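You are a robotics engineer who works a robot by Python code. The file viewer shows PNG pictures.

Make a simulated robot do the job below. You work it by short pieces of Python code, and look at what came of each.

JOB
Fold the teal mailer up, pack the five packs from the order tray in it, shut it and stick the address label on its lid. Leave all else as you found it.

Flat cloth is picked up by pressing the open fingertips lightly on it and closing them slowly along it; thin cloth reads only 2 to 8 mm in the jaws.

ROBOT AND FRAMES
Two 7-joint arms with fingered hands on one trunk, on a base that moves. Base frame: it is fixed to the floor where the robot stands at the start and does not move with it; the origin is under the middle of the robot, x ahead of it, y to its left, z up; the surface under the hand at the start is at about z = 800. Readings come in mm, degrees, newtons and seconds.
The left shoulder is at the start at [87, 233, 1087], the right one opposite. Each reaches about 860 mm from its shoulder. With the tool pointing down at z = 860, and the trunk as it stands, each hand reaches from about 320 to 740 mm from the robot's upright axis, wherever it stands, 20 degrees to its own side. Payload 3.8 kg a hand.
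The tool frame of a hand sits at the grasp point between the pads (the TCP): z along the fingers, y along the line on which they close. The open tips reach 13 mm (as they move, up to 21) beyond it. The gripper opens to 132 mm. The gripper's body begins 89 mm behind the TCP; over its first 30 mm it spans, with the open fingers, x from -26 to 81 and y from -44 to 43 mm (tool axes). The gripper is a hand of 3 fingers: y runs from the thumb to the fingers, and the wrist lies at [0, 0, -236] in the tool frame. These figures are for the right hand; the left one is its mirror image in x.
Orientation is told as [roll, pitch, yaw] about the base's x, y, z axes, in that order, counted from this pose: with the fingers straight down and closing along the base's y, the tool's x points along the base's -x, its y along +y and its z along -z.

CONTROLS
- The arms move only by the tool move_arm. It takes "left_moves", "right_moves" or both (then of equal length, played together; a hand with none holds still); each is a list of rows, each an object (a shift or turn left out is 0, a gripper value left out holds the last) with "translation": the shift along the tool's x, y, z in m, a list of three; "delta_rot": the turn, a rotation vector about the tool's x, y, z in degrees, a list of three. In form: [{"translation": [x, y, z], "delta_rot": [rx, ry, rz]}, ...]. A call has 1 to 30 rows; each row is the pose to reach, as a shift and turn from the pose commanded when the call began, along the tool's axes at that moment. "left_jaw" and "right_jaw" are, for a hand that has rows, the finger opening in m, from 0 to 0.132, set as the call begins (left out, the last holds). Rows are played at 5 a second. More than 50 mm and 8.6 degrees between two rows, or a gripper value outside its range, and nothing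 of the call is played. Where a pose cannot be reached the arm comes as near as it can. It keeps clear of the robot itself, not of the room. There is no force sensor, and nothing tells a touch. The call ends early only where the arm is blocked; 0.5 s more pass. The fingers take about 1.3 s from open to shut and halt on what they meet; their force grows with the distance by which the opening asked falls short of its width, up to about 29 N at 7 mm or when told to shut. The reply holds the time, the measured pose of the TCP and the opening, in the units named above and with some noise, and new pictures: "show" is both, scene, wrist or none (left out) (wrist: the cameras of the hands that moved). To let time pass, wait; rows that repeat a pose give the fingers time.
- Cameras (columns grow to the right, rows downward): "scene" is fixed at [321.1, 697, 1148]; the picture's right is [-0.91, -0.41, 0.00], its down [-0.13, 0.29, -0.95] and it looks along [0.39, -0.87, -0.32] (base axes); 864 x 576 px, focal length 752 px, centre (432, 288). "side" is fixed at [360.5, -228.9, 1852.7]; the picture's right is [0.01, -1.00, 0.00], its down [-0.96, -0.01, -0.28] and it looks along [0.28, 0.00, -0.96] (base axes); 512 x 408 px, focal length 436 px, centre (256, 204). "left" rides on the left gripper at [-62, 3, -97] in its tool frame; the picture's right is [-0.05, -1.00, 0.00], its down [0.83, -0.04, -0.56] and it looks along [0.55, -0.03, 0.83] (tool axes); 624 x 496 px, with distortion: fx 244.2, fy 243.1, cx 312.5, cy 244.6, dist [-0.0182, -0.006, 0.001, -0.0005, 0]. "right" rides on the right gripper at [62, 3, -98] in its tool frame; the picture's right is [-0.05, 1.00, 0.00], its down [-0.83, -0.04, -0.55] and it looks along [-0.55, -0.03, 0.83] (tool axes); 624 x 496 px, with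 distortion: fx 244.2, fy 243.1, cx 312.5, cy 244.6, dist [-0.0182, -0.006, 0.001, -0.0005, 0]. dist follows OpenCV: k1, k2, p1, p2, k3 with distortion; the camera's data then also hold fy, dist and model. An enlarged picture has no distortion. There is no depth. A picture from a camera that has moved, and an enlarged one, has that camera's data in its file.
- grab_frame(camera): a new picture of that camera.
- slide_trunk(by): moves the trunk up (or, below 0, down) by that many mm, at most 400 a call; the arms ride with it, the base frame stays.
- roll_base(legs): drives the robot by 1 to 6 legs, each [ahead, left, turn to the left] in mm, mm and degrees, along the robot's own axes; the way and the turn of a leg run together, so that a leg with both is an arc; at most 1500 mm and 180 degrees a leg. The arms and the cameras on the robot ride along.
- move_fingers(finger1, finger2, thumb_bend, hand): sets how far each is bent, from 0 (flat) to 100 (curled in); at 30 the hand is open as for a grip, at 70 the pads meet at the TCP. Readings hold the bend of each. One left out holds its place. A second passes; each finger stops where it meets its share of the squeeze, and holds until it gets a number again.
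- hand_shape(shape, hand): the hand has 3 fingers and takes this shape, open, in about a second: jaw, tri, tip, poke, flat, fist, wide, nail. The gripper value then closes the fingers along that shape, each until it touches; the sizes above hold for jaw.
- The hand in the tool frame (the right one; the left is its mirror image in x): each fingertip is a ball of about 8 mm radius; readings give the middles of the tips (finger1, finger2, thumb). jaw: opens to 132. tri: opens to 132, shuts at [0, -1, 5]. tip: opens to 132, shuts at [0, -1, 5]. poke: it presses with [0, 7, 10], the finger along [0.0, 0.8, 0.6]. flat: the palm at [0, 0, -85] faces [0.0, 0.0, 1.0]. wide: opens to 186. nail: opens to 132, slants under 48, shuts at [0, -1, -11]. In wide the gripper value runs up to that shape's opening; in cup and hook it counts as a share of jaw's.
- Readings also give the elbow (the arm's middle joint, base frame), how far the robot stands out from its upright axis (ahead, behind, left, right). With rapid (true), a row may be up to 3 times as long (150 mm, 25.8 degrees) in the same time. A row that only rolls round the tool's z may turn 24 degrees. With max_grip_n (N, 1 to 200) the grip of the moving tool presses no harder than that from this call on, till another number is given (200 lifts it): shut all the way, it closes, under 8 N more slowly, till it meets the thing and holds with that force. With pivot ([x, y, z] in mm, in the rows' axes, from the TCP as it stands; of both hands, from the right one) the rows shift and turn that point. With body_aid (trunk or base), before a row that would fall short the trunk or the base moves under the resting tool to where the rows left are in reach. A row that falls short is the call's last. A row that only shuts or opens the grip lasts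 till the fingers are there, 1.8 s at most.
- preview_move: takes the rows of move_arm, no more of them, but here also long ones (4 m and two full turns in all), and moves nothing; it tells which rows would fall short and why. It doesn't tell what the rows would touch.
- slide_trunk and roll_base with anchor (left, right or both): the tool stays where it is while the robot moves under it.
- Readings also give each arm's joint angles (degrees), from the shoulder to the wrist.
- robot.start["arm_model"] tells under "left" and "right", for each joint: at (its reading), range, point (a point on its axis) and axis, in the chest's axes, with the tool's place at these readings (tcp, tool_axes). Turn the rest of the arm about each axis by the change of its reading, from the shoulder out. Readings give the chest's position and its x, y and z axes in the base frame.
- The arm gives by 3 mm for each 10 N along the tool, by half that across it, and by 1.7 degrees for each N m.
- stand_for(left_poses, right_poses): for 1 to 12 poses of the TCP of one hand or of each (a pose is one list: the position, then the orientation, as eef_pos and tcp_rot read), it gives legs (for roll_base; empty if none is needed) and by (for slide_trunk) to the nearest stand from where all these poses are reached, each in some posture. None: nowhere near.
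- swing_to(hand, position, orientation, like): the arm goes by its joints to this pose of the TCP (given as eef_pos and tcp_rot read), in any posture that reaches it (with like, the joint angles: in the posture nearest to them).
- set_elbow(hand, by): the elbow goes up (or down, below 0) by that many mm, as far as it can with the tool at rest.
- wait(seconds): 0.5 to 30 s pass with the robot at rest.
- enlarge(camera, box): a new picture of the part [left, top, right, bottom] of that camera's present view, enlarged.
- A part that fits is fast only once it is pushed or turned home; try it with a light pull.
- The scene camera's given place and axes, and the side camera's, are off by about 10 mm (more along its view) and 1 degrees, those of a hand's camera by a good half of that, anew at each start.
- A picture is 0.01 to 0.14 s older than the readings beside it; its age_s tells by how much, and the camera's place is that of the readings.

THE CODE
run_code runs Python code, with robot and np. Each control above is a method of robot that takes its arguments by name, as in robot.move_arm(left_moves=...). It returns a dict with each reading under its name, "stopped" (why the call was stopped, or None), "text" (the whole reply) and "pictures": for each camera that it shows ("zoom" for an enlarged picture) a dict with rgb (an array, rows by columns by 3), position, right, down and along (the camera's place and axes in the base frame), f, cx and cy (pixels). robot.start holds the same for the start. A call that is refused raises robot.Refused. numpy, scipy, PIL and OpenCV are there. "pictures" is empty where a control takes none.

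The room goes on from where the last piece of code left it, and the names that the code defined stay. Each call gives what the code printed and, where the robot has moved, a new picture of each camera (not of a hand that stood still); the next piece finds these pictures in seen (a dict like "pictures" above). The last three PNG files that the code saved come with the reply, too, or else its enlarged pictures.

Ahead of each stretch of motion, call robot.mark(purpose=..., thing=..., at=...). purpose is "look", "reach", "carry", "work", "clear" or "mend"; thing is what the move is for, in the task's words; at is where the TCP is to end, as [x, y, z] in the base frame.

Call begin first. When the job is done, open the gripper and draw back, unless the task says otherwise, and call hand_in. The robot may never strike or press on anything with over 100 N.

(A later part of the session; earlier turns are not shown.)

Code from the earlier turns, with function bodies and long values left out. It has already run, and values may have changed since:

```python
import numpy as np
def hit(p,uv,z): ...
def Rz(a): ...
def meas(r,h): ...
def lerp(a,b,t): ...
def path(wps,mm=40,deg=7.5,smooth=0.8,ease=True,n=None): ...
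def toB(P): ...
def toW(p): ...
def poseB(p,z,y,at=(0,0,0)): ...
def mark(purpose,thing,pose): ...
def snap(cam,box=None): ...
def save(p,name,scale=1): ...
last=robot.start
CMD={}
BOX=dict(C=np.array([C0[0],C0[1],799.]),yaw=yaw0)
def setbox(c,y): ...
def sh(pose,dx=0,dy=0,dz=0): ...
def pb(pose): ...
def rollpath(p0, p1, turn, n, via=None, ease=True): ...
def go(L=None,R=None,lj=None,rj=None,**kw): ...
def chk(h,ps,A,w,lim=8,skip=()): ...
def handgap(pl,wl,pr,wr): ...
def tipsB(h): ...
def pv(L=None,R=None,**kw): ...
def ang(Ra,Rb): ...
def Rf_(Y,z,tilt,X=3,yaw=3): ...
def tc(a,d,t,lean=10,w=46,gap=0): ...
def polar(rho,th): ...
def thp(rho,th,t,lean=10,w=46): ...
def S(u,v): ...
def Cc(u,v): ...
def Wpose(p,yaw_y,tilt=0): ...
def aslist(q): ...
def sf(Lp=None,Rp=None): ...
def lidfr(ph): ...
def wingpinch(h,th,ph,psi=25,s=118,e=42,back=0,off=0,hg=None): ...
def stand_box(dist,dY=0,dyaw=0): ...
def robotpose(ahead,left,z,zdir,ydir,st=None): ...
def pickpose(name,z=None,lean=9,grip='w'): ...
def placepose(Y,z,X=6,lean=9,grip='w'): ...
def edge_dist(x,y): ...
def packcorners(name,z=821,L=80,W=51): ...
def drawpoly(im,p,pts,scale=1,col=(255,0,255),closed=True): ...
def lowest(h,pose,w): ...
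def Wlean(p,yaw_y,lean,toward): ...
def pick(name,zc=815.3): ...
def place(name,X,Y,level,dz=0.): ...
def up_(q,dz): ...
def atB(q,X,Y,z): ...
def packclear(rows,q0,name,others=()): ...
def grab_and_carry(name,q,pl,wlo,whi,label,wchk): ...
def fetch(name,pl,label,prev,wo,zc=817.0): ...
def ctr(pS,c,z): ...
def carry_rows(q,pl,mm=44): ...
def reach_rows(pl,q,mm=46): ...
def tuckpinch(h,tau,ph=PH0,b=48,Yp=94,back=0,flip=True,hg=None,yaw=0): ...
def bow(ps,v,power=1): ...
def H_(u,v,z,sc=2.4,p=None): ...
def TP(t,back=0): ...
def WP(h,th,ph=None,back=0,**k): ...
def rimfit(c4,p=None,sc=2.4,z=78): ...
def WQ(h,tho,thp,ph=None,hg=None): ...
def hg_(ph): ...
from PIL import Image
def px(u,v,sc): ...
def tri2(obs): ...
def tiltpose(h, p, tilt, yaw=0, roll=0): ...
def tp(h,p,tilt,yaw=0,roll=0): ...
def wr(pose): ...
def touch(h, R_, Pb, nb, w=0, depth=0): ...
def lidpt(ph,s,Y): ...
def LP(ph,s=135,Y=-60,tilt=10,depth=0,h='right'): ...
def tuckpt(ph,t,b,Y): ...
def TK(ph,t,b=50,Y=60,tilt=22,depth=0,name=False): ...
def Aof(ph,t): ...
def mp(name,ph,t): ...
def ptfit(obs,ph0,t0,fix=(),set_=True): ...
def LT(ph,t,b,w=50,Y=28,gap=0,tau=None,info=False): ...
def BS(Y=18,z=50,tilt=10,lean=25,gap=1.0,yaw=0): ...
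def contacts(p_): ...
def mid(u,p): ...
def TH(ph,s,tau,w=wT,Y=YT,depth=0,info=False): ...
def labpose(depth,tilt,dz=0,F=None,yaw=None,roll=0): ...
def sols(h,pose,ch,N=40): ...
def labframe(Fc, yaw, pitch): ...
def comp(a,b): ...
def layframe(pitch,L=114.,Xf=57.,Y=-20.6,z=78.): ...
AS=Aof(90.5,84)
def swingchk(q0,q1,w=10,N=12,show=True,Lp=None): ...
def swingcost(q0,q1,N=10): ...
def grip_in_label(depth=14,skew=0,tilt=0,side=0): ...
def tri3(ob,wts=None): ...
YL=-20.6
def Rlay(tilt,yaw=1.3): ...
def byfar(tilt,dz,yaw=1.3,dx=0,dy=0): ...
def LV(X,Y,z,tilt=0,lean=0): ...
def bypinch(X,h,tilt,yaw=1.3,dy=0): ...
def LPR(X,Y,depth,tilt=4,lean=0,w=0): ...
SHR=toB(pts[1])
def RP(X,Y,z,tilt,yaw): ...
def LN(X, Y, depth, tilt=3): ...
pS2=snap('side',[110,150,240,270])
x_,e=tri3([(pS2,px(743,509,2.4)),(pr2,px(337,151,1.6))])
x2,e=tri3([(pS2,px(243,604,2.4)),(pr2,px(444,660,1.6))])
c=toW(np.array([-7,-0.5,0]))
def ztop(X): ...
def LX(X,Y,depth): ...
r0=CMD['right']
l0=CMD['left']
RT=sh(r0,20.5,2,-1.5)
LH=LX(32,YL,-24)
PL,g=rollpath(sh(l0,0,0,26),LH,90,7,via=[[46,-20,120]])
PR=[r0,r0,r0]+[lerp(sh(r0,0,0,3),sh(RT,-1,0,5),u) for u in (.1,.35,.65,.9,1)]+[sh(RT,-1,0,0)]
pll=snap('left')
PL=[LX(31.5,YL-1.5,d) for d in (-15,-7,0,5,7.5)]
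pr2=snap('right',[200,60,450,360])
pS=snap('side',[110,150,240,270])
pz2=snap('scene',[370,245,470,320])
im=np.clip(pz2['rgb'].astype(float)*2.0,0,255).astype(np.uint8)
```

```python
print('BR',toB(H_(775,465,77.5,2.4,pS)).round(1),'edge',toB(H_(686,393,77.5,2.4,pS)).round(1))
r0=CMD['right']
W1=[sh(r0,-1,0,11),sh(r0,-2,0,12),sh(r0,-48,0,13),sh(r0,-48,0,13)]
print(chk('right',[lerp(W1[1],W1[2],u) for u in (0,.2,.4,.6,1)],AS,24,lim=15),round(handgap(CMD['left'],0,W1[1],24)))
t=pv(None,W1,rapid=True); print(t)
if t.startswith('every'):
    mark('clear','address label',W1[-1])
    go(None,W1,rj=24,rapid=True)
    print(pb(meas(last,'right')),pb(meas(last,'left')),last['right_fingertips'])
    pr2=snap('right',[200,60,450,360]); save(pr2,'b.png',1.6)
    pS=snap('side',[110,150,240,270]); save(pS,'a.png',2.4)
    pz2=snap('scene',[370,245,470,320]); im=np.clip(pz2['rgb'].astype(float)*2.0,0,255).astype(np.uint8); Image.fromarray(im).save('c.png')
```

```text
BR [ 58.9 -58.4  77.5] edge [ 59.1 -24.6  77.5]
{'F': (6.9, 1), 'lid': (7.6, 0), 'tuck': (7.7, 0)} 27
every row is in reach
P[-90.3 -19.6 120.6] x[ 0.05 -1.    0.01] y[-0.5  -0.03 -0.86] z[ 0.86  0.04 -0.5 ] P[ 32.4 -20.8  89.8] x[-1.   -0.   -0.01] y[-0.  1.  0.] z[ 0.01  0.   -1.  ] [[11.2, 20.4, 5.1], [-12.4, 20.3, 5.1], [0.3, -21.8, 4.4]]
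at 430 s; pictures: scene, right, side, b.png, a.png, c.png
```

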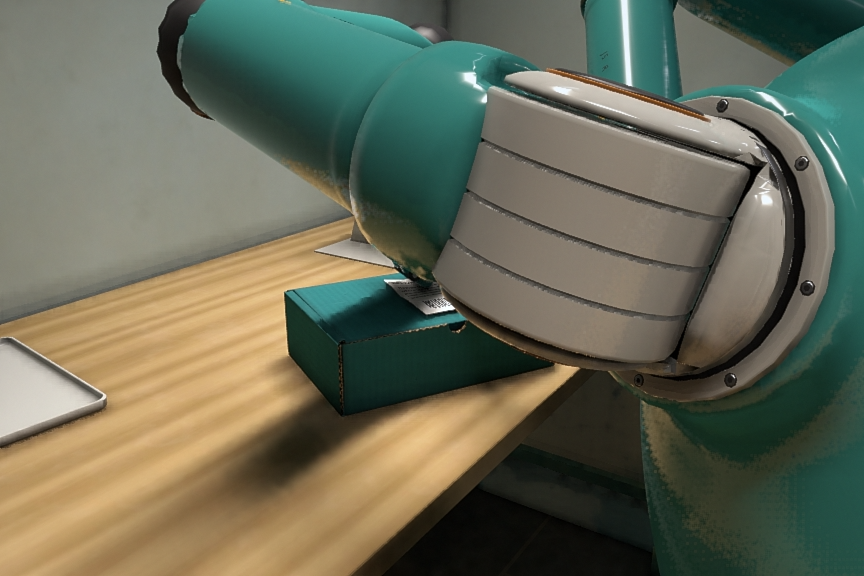

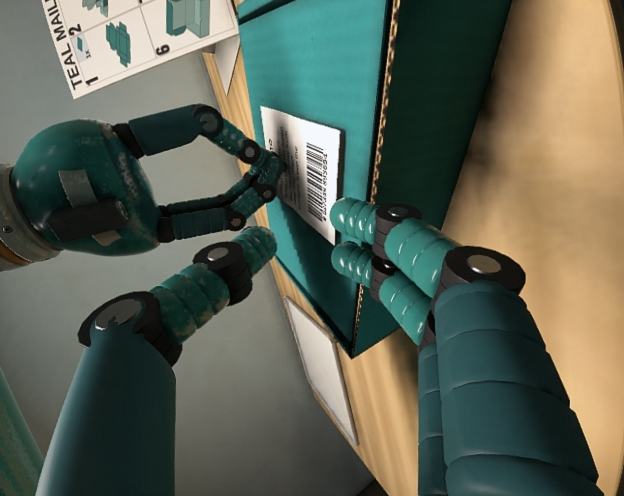

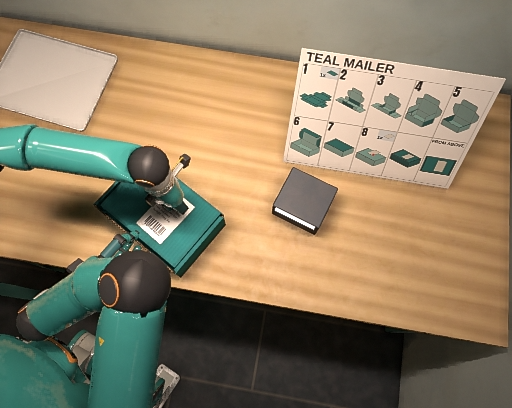

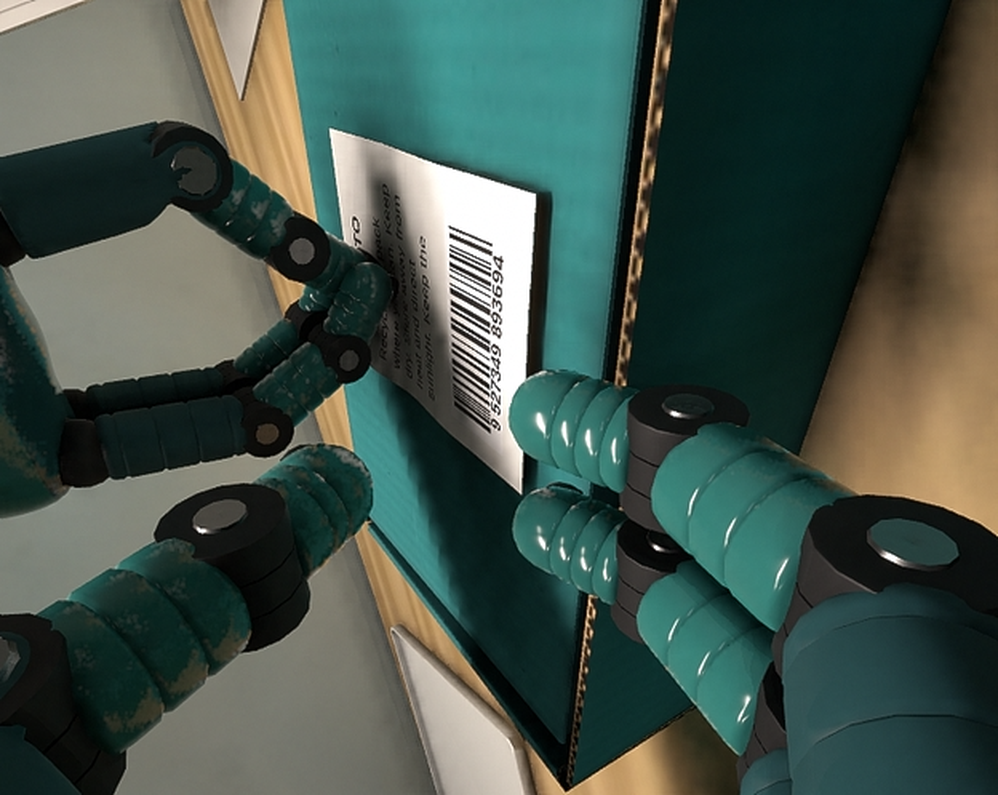

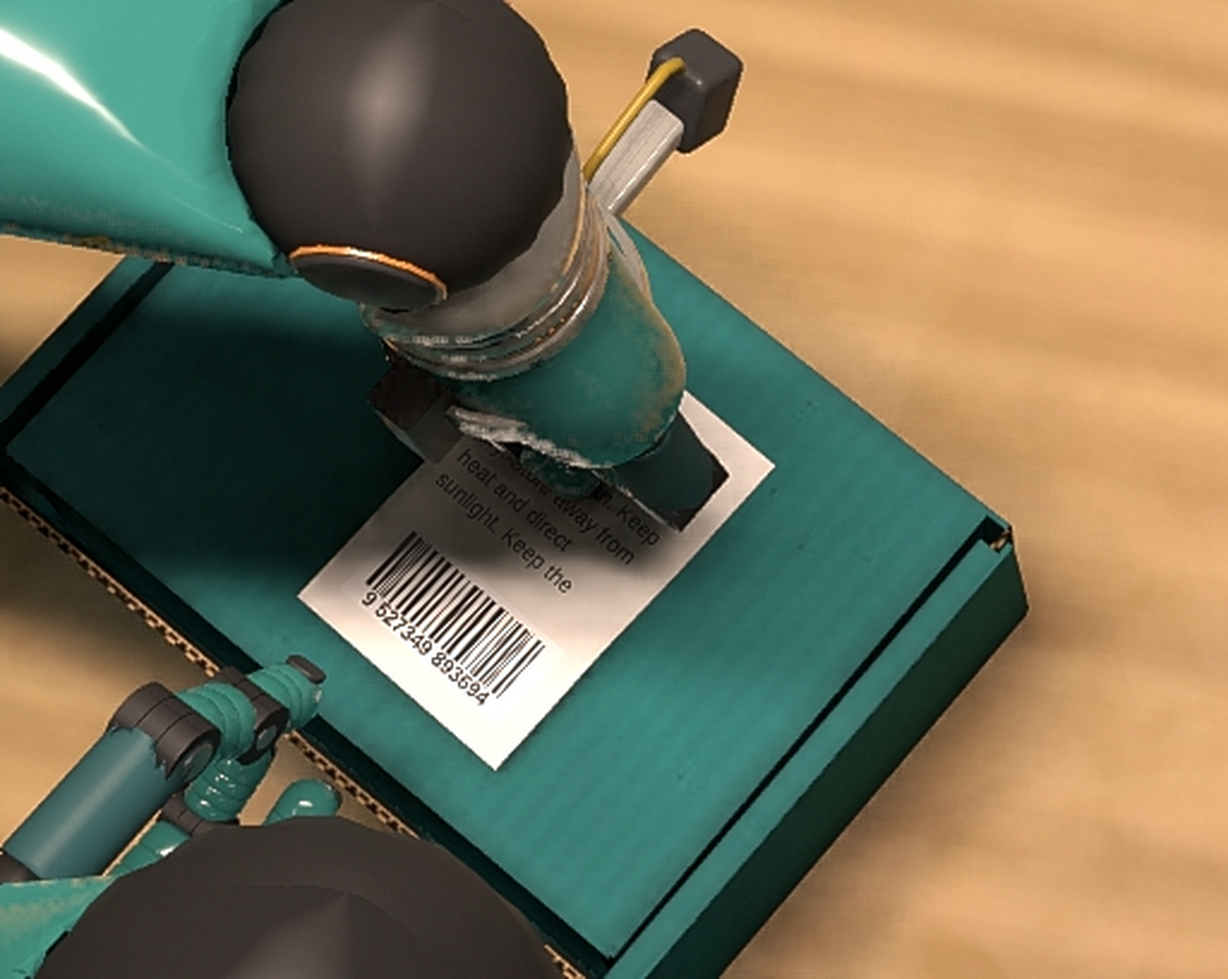

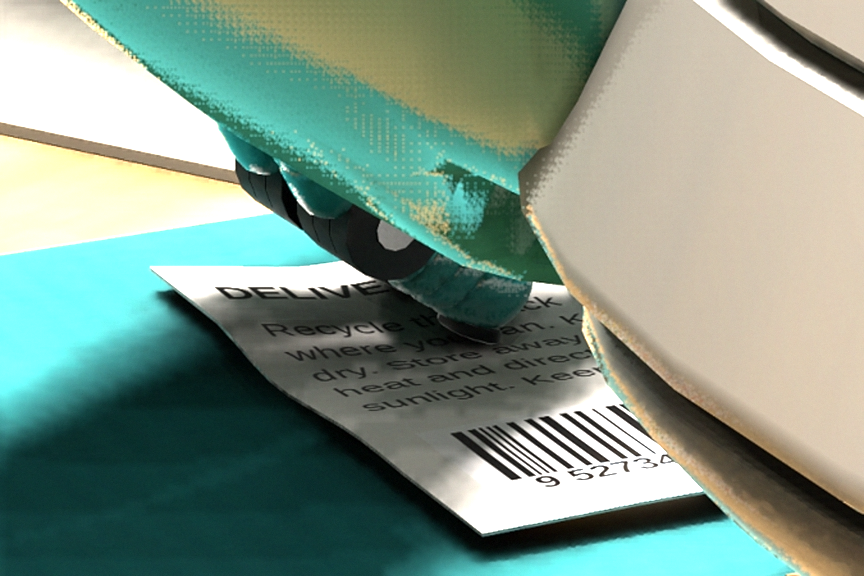

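```python
for nm,uv,z in (('BR',(775,466),78.5),('FR',(496,771),79),('FL',(298,597),79)): print(nm,toB(H_(*uv,z,2.4,pS)).round(1))
r0=CMD['right']
PR=path([r0,RP(-90,-45,136,42,3),RP(-76,-105,156,58,6),RP(-45,-190,175,66,8),RP(-15,-290,185,68,8)],mm=38,deg=6.5)
n=len(PR); print(n,chk('right',PR,AS,50,lim=20),[round(np.linalg.norm(wr(p_)-SHR)) for p_ in PR])
l0=CMD['left']
PL=[l0]*(n-4)+[LX(X,YL-1.5,6) for X in (29,22,13,6)]
print([round(handgap(l,0,r,50)) for l,r in zip(PL,PR)])
t=pv(PL,PR); print(t)
if t.startswith('every'):
    mark('work','address label',PL[-1])
    go(PL,PR,rj=50)
    print(pb(meas(last,'left')),pb(PL[-1]),tipsB('left'),np.round(last['right_joint angles']))
    pS=snap('side',[110,150,240,270]); save(pS,'a.png',2.4)
    pz2=snap('scene',[370,245,470,320]); im=np.clip(pz2['rgb'].astype(float)*2.0,0,255).astype(np.uint8); Image.fromarray(im).save('c.png')
    pl2=snap('left',[200,90,460,330]); save(pl2,'b.png',1.6)
```

```text
BR [ 58.5 -58.9  78.5]
FR [-56.  -56.9  79. ]
FL [-54.1  19.6  79. ]
11 {'F': (14.1, 0)} [282, 274, 268, 266, 268, 273, 281, 289, 298, 309, 316]
[54, 50, 49, 53, 64, 77, 99, 126, 147, 169, 181]
every row is in reach
P[  8.7 -20.8  88.9] x[-1.   -0.   -0.01] y[-0.  1.  0.] z[ 0.01  0.   -1.  ] P[  6.  -22.1  83.8] x[-1.  0.  0.] y[-0.  1.  0.] z[ 0.  0. -1.] [array([ 21.1, -20.3,  85.6]), array([ -3.2, -20.5,  85.7]), array([  9. , -20.7,  87.1])] [ 144.  101.  -98.  133.   95.  -79. -118.]
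at 432 s; pictures: scene, right, left, side, a.png, c.png, b.png
```

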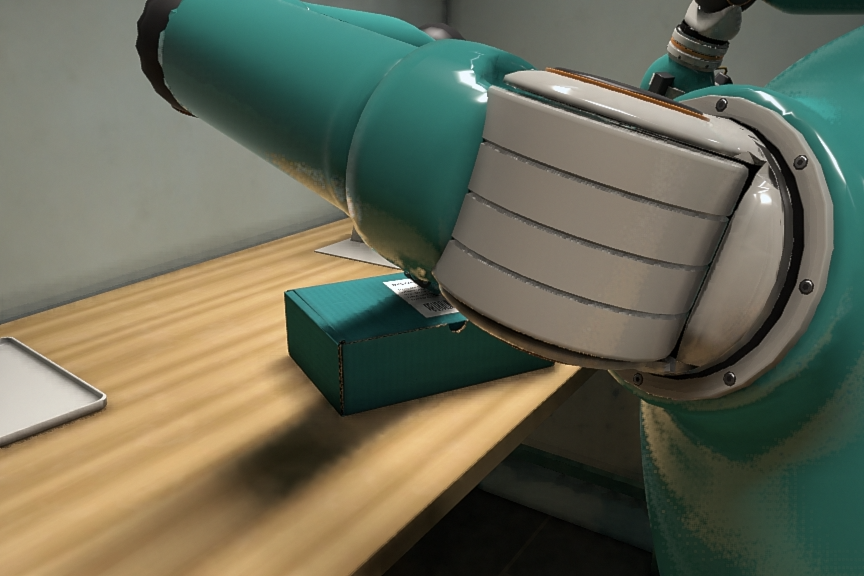

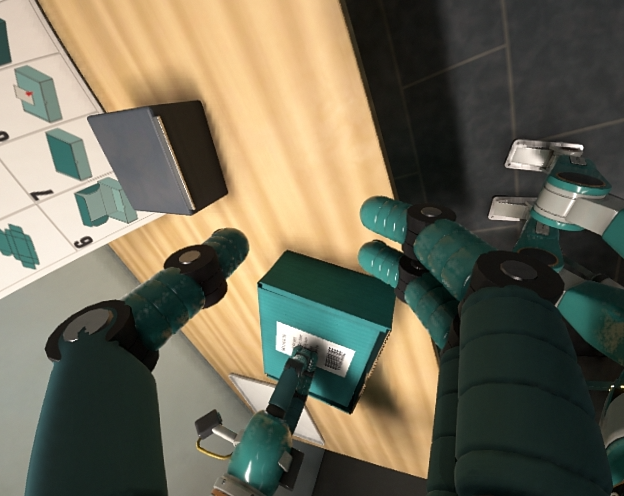

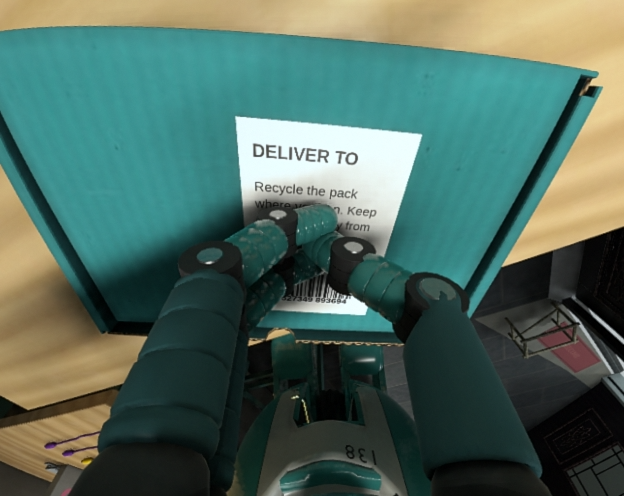

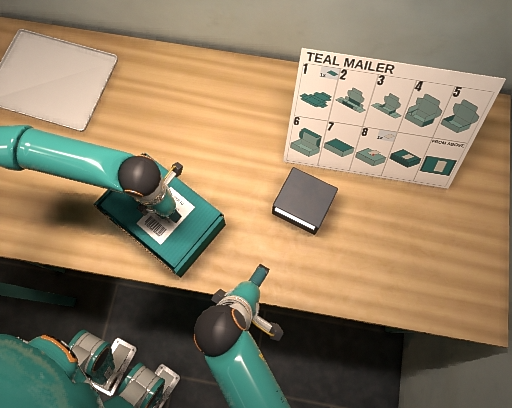

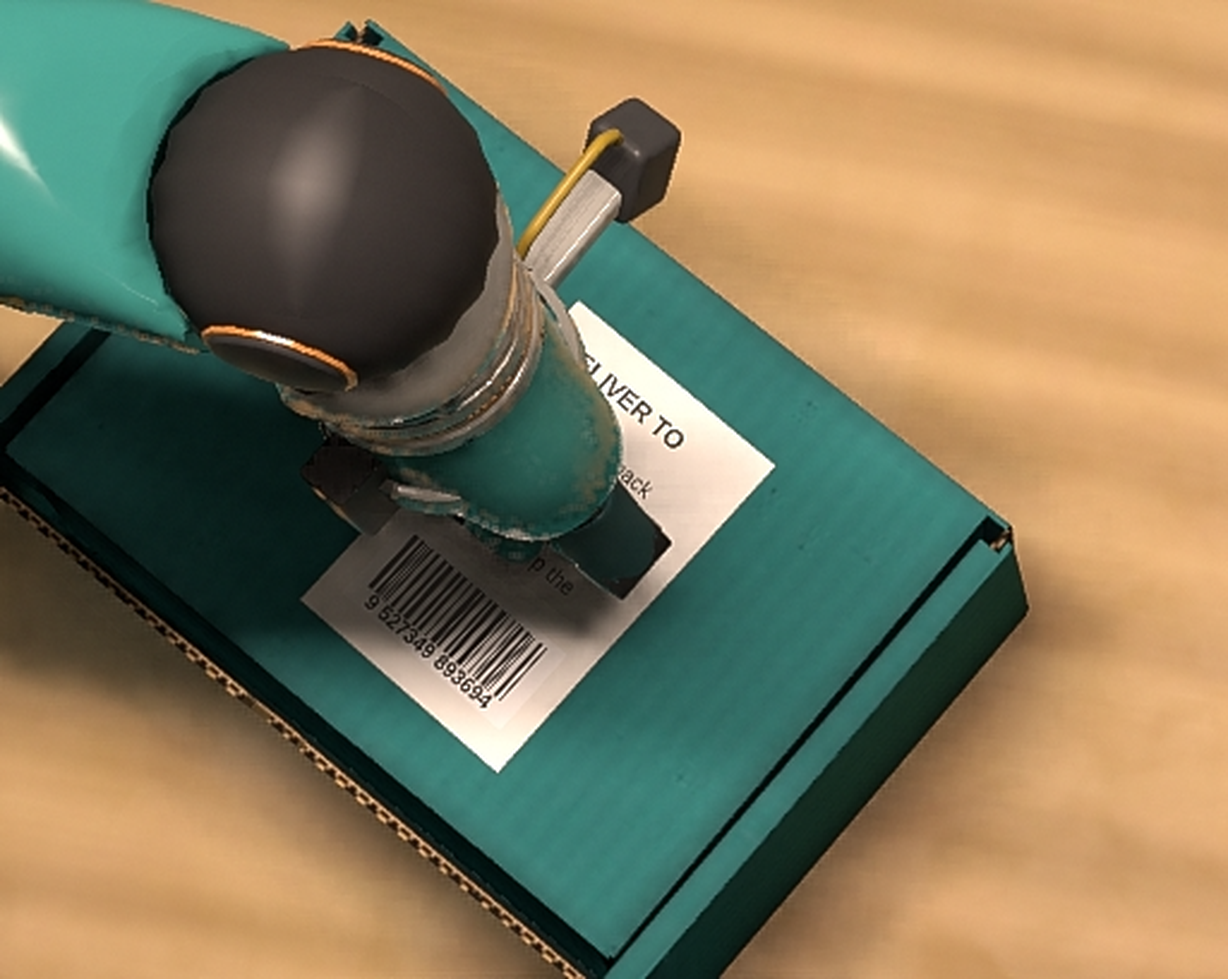

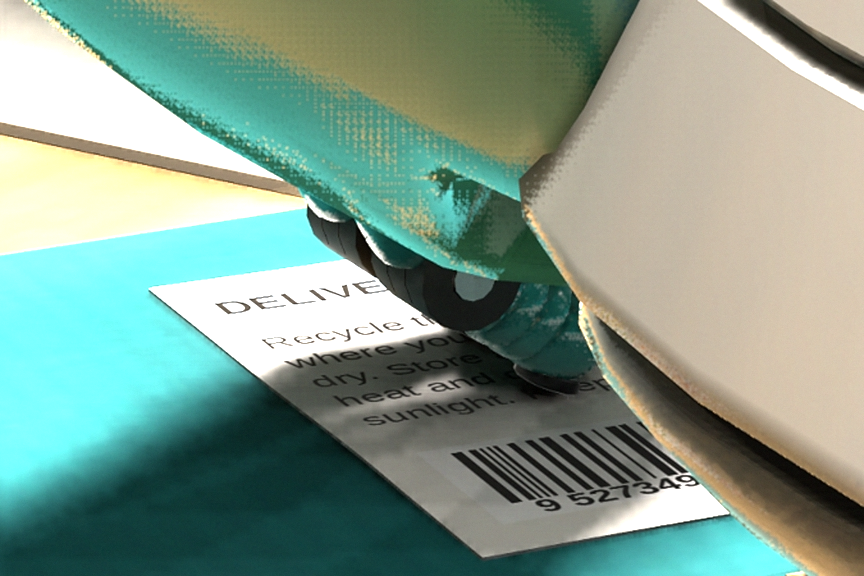

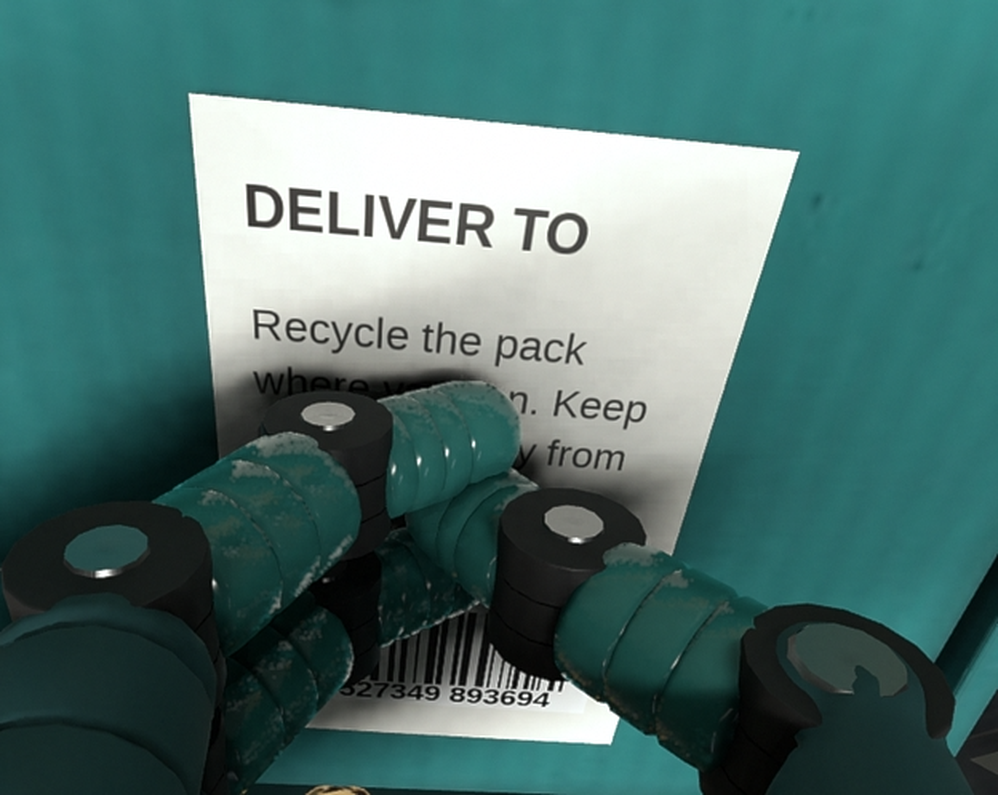

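```python
Yc=-20.5
wp=[(-8,Yc),(-24,Yc),(-36,Yc+2),(-37,Yc+16),(-32,Yc+26),(-8,Yc+26),(16,Yc+26),(36,Yc+25),(40,Yc+10),(40,Yc-12),(36,Yc-27),(16,Yc-28),(-8,Yc-28),(-28,Yc-28),(-37,Yc-28)]
PL=[LX(X,Y,6) for X,Y in wp]
PL+=[LX(-37,Yc-28,-4),LX(-39,Yc-24,-25)]
t=pv(PL,None); print(t)
if t.startswith('every'):
    mark('work','address label',PL[-3])
    go(PL,None)
    print(pb(meas(last,'left')),pb(PL[-1]))
    pS=snap('side',[90,140,250,278]); save(pS,'a.png',2.4)
    pz2=snap('scene',[340,245,490,345]); im=np.clip(pz2['rgb'].astype(float)*1.8,0,255).astype(np.uint8); Image.fromarray(im).save('c.png')
    pr2=snap('right',[240,240,420,420]); save(pr2,'b.png',1.6)
```

```text
every row is in reach
P[-37.8 -43.7 114.8] x[-1.   -0.   -0.01] y[-0.  1.  0.] z[ 0.01  0.   -1.  ] P[-39.  -44.5 114.2] x[-1.  0.  0.] y[-0.  1.  0.] z[ 0.  0. -1.]
at 440 s; pictures: scene, left, side, a.png, c.png, b.png
```

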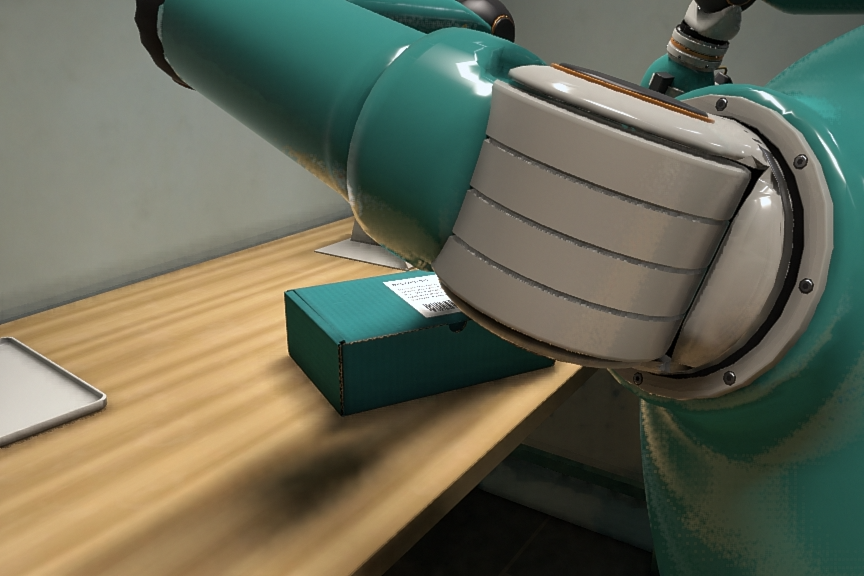

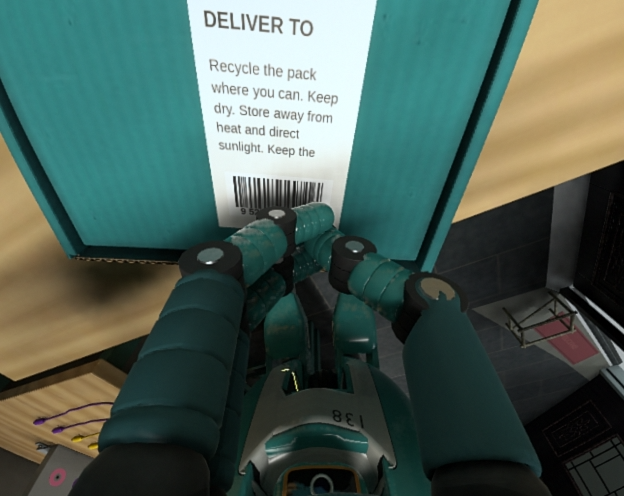

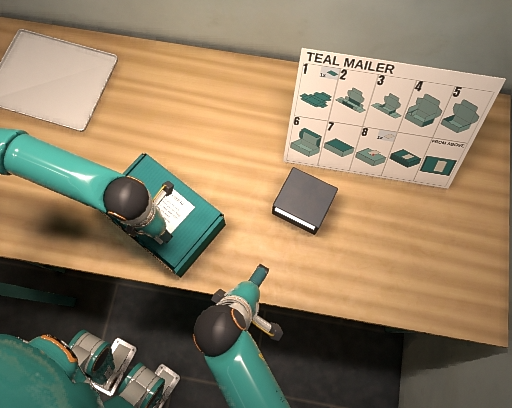

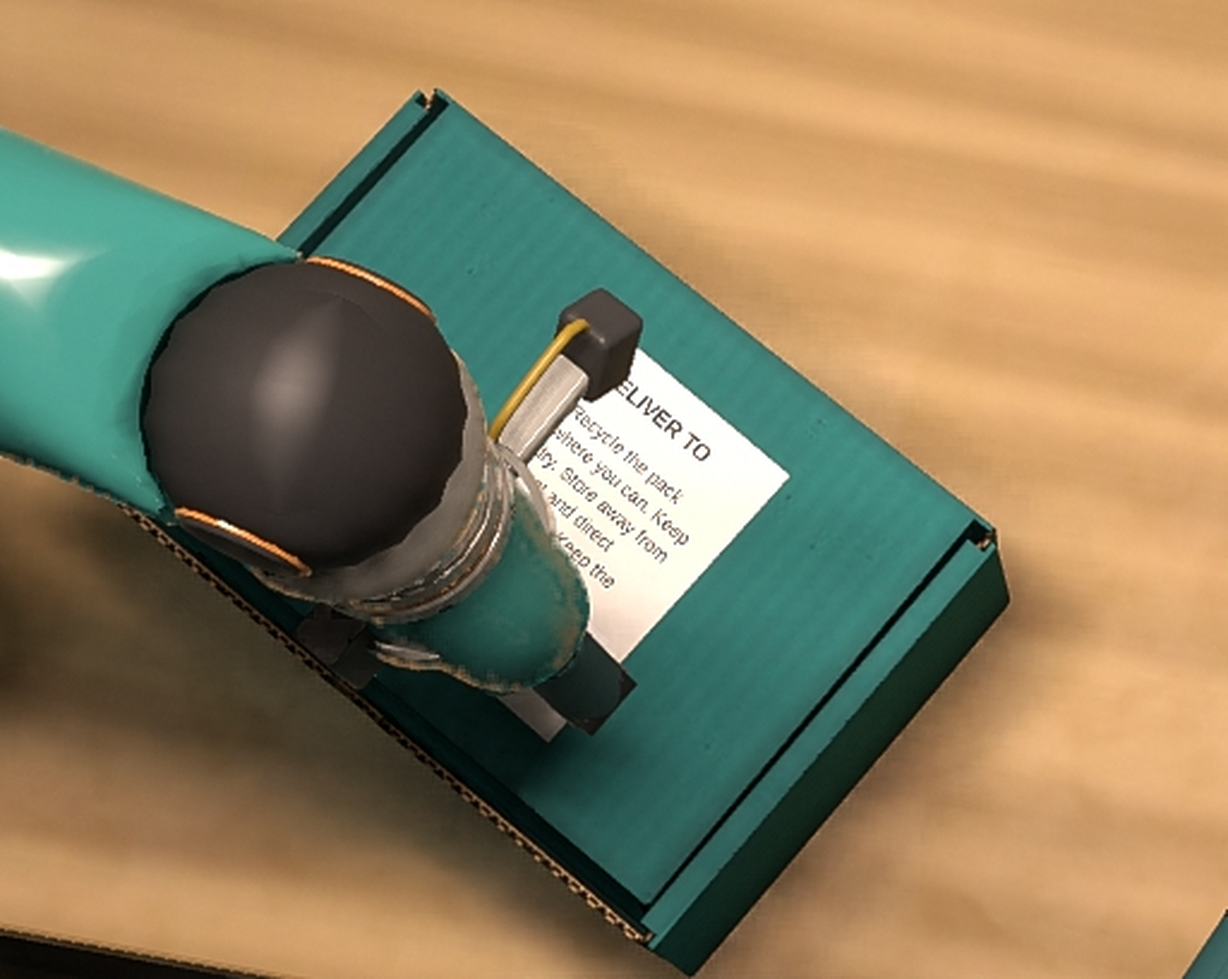

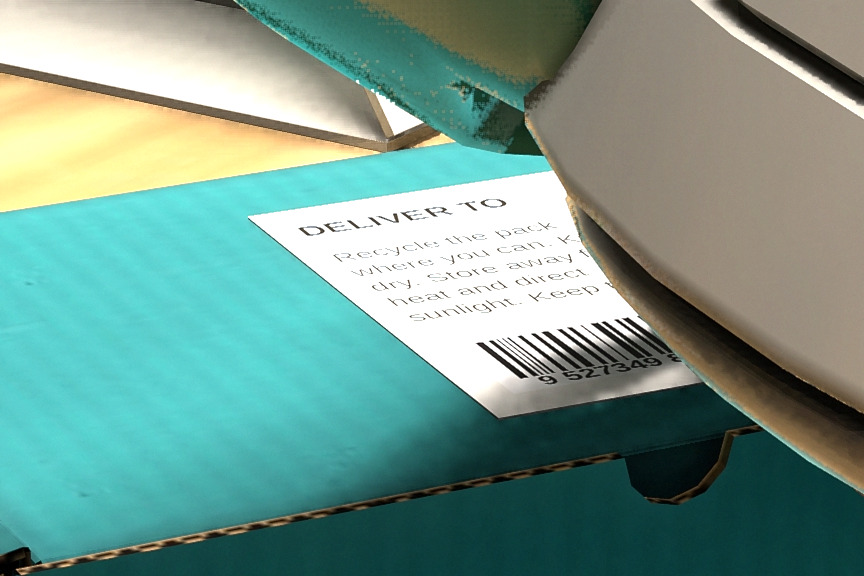

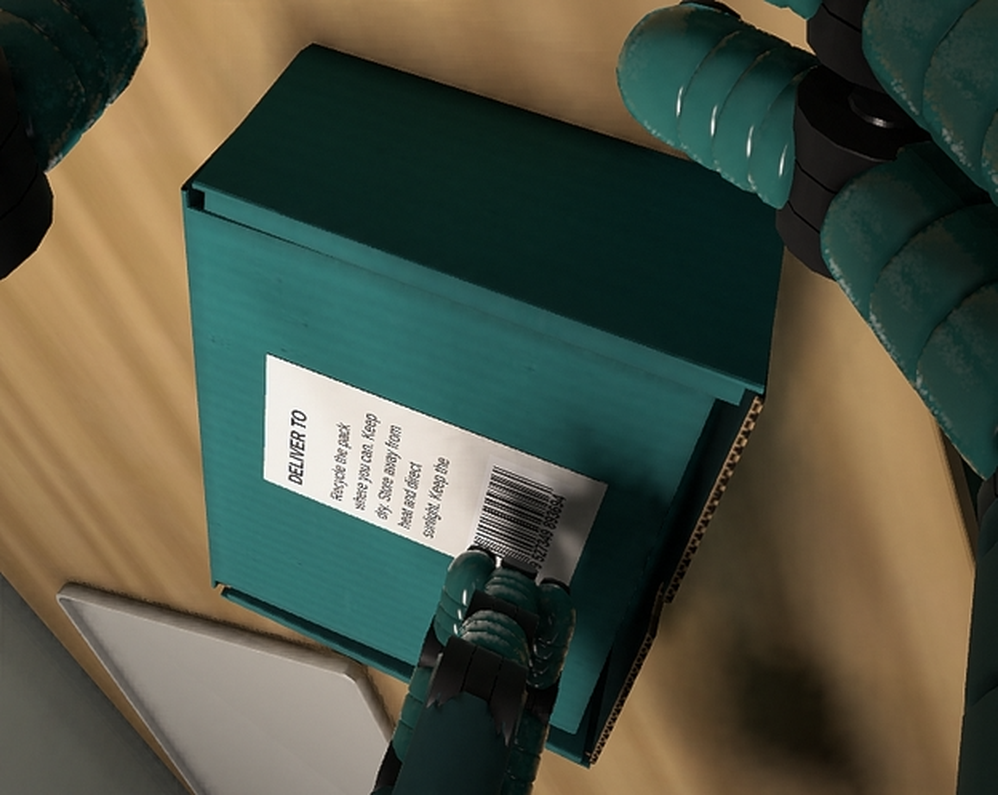

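```python
l0=CMD['left']
E1=tiltpose('left',[-45,20,175],6); E2=tiltpose('left',[-60,240,205],18,5)
PL=path([l0,E1,E2],mm=42,deg=6)
print(chk('left',PL,AS,60,lim=25))
t=pv(PL,None); print(t)
if t.startswith('every'):
    mark('clear','teal mailer',PL[-1])
    go(PL,None,lj=60)
    print(pb(meas(last,'left')),last['left_grip_width'],last['right_grip_width'])
    pS=snap('side',[85,145,245,290]); save(pS,'a.png',2.4)
    pc2=snap('scene',[260,240,600,440]); im=np.clip(pc2['rgb'].astype(float)*1.6,0,255).astype(np.uint8); Image.fromarray(im).resize((1123,749),Image.LANCZOS).save('c.png')
    pr2=snap('right',[240,240,420,420]); im=np.clip(pr2['rgb'].astype(float)*1.5,0,255).astype(np.uint8); Image.fromarray(im).resize((998,795),Image.LANCZOS).save('b.png')
```

```text
{}
every row is in reach
P[-59.2 243.  207.3] x[-0.95 -0.08 -0.31] y[-0.09  1.   -0.01] z[ 0.31  0.02 -0.95] 59.6 50.4
at 445 s; pictures: scene, left, side, a.png, c.png, b.png
```

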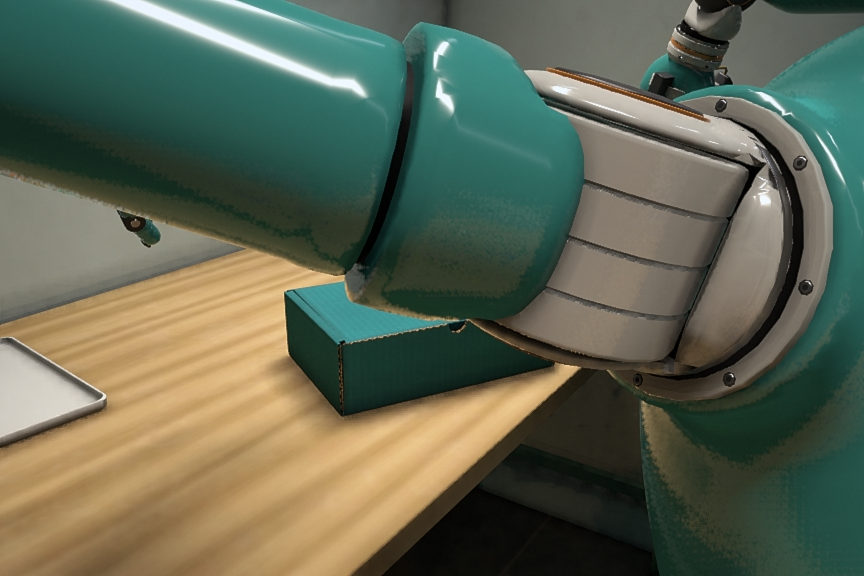

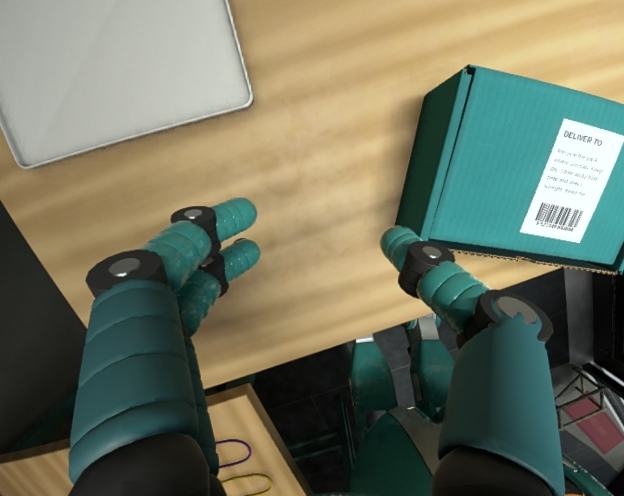

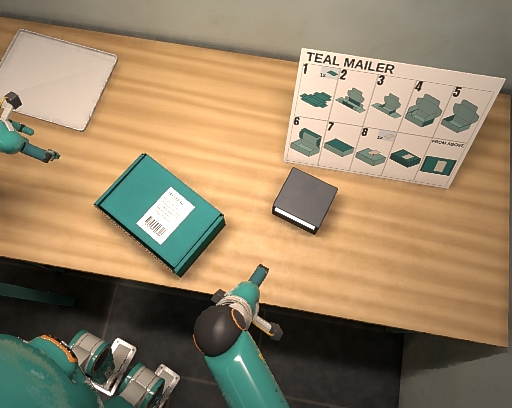

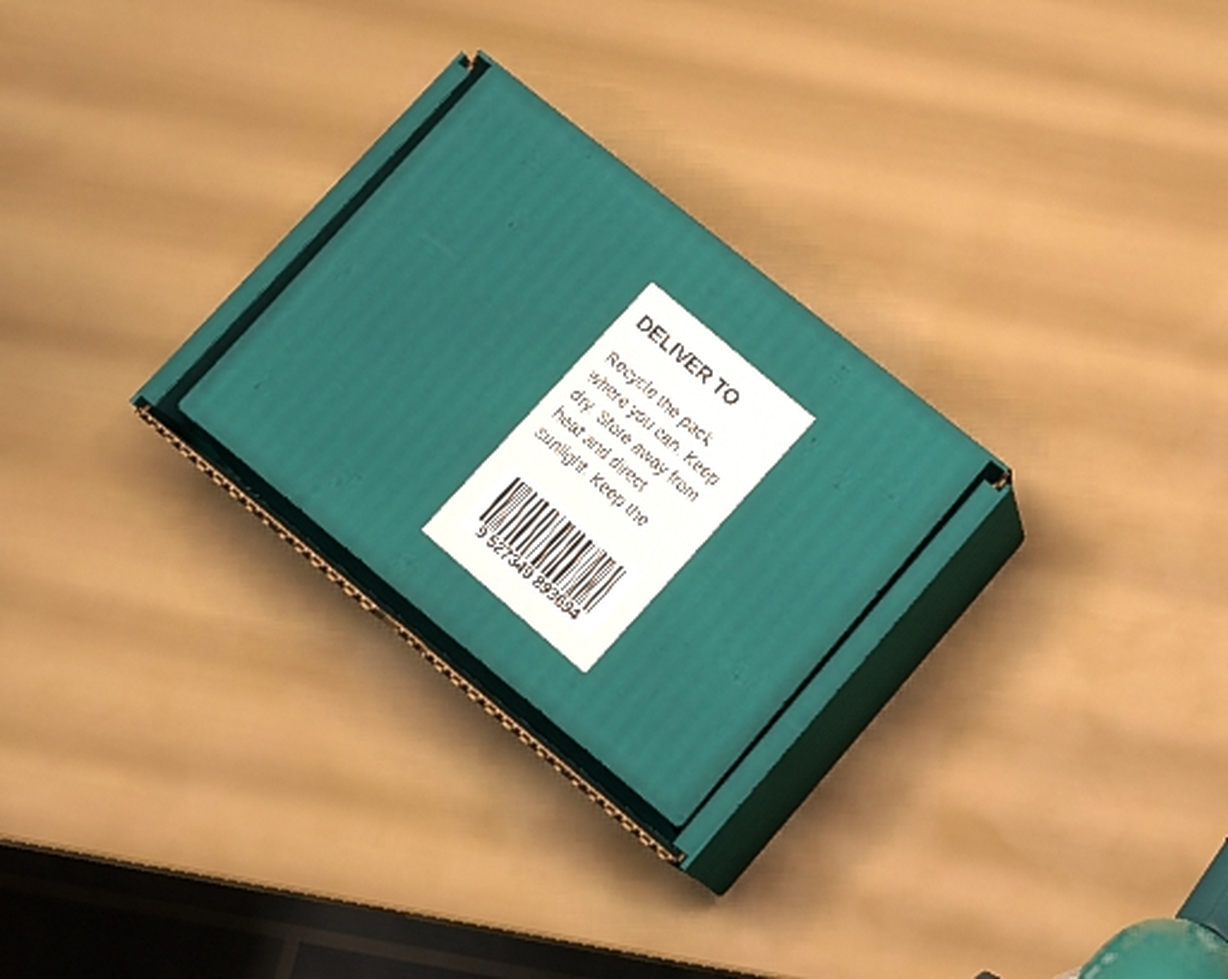

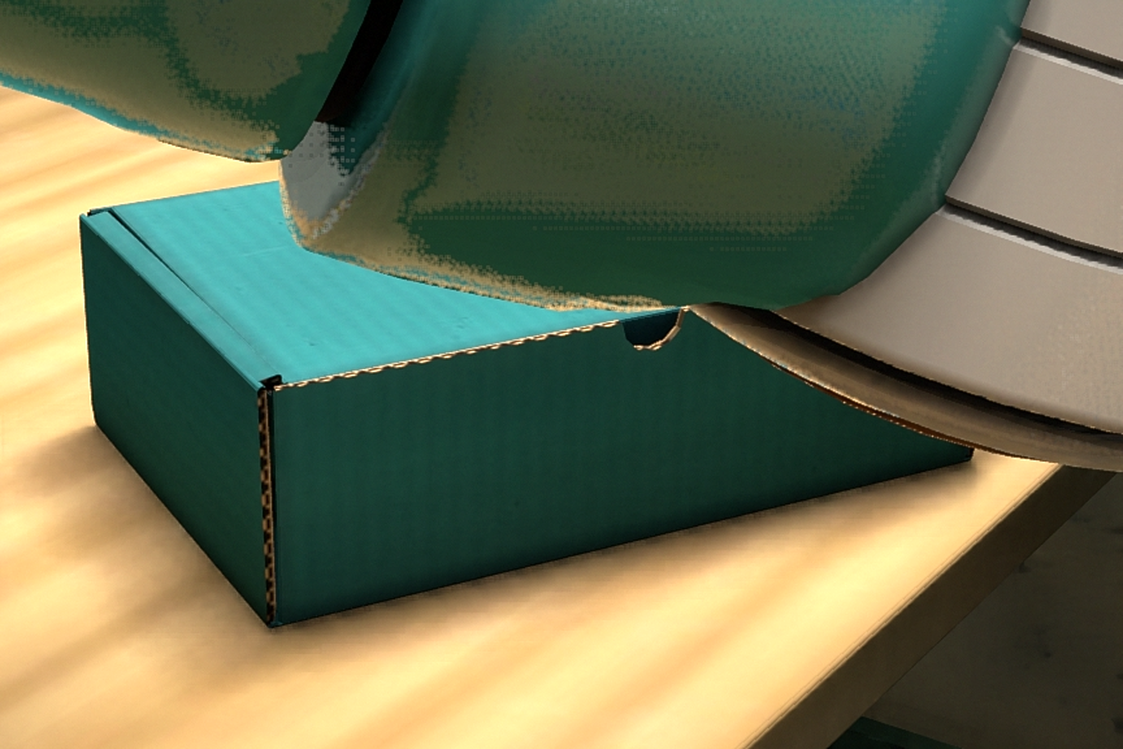

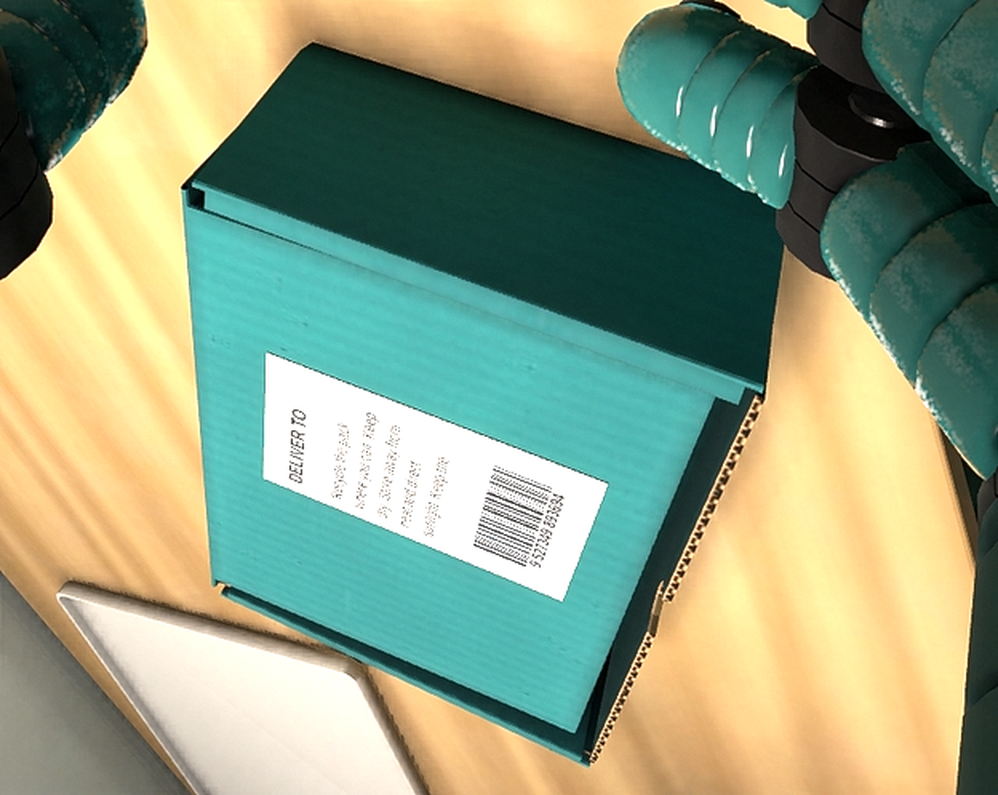

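```python
cs=[toB(H_(u,v,z,2.4,pS)) for u,v,z in ((652,282,77),(817,417,77),(586,673,75),(421,529,75))]
print([c.round(1).tolist() for c in cs],'centre',(sum(cs)/4).round(1))
d=(cs[0]+cs[1])-(cs[2]+cs[3]); print('label yaw',np.degrees(np.arctan2(d[1],d[0])).round(1))
for nm,a,b in (('lid front L',(179,406),(575,731)),('rim front L',(130,403),(588,766)),('back wall R',(1012,471),(182,189))):
    x_,e=tri3([(pS,px(*a,2.4)),(pr2,px(*b,1.6))]); print(nm,toB(x_).round(1),e)
n_=Rz(-9.49)@np.array([1.,0,0]); print('corner to table edge',((H_(721,896,0,2.4,pS)-np.array([545.8,384.1,799]))@n_).round(1))
now=robot.grab_frame(camera='side')['pictures']['side']['rgb']; st=robot.start['pictures']['side']['rgb']
Image.fromarray(np.hstack([st,now])).resize((1536,612),Image.LANCZOS).save('a.png')
```

```text
[[60.7, 18.4, 77.0], [59.8, -58.3, 77.0], [-55.8, -56.4, 75.0], [-54.1, 20.6, 75.0]] centre [  2.7 -18.9  76. ]
label yaw -1.0
lid front L [-76.1 115.9  73.1] [1.7, 1.7]
rim front L [-85.3 127.2  78.3] [1.2, 1.2]
back wall R [  85.6 -122.4   78.3] [1.4, 1.4]
corner to table edge 22.6
at 445 s; pictures: a.png
```

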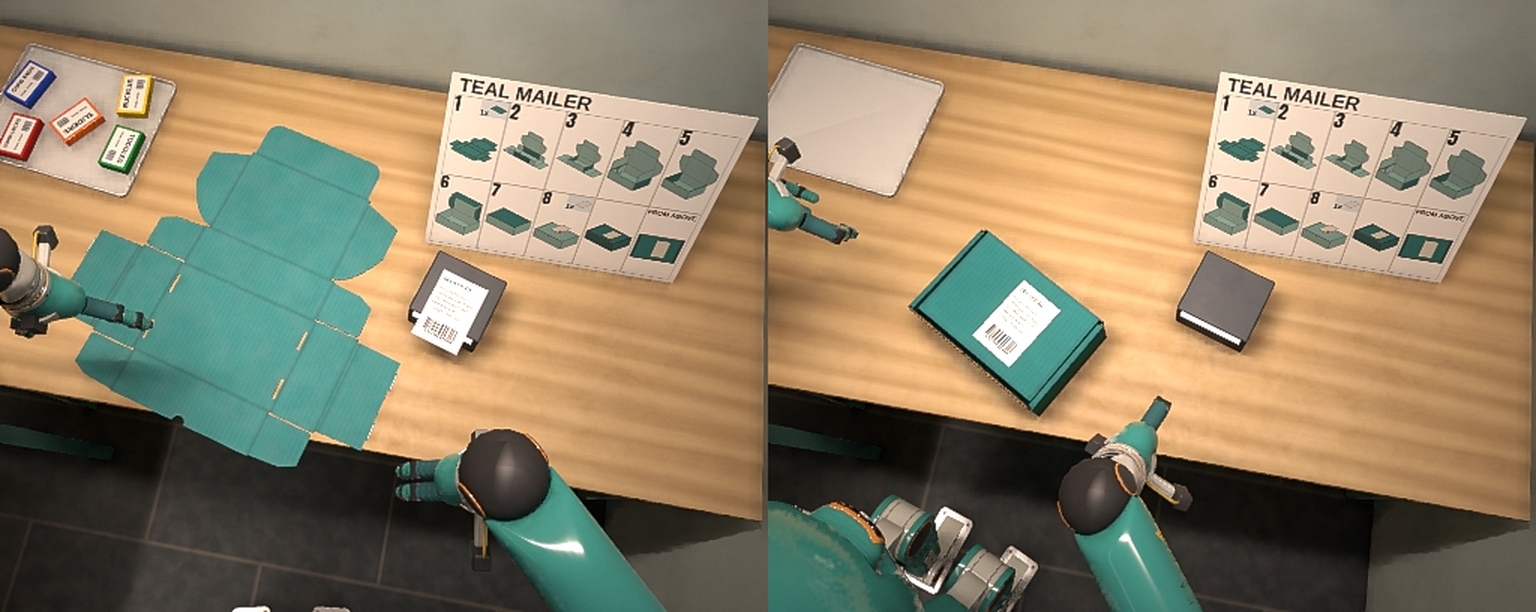

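Request:
hand_in()

```text
Handed in.
```

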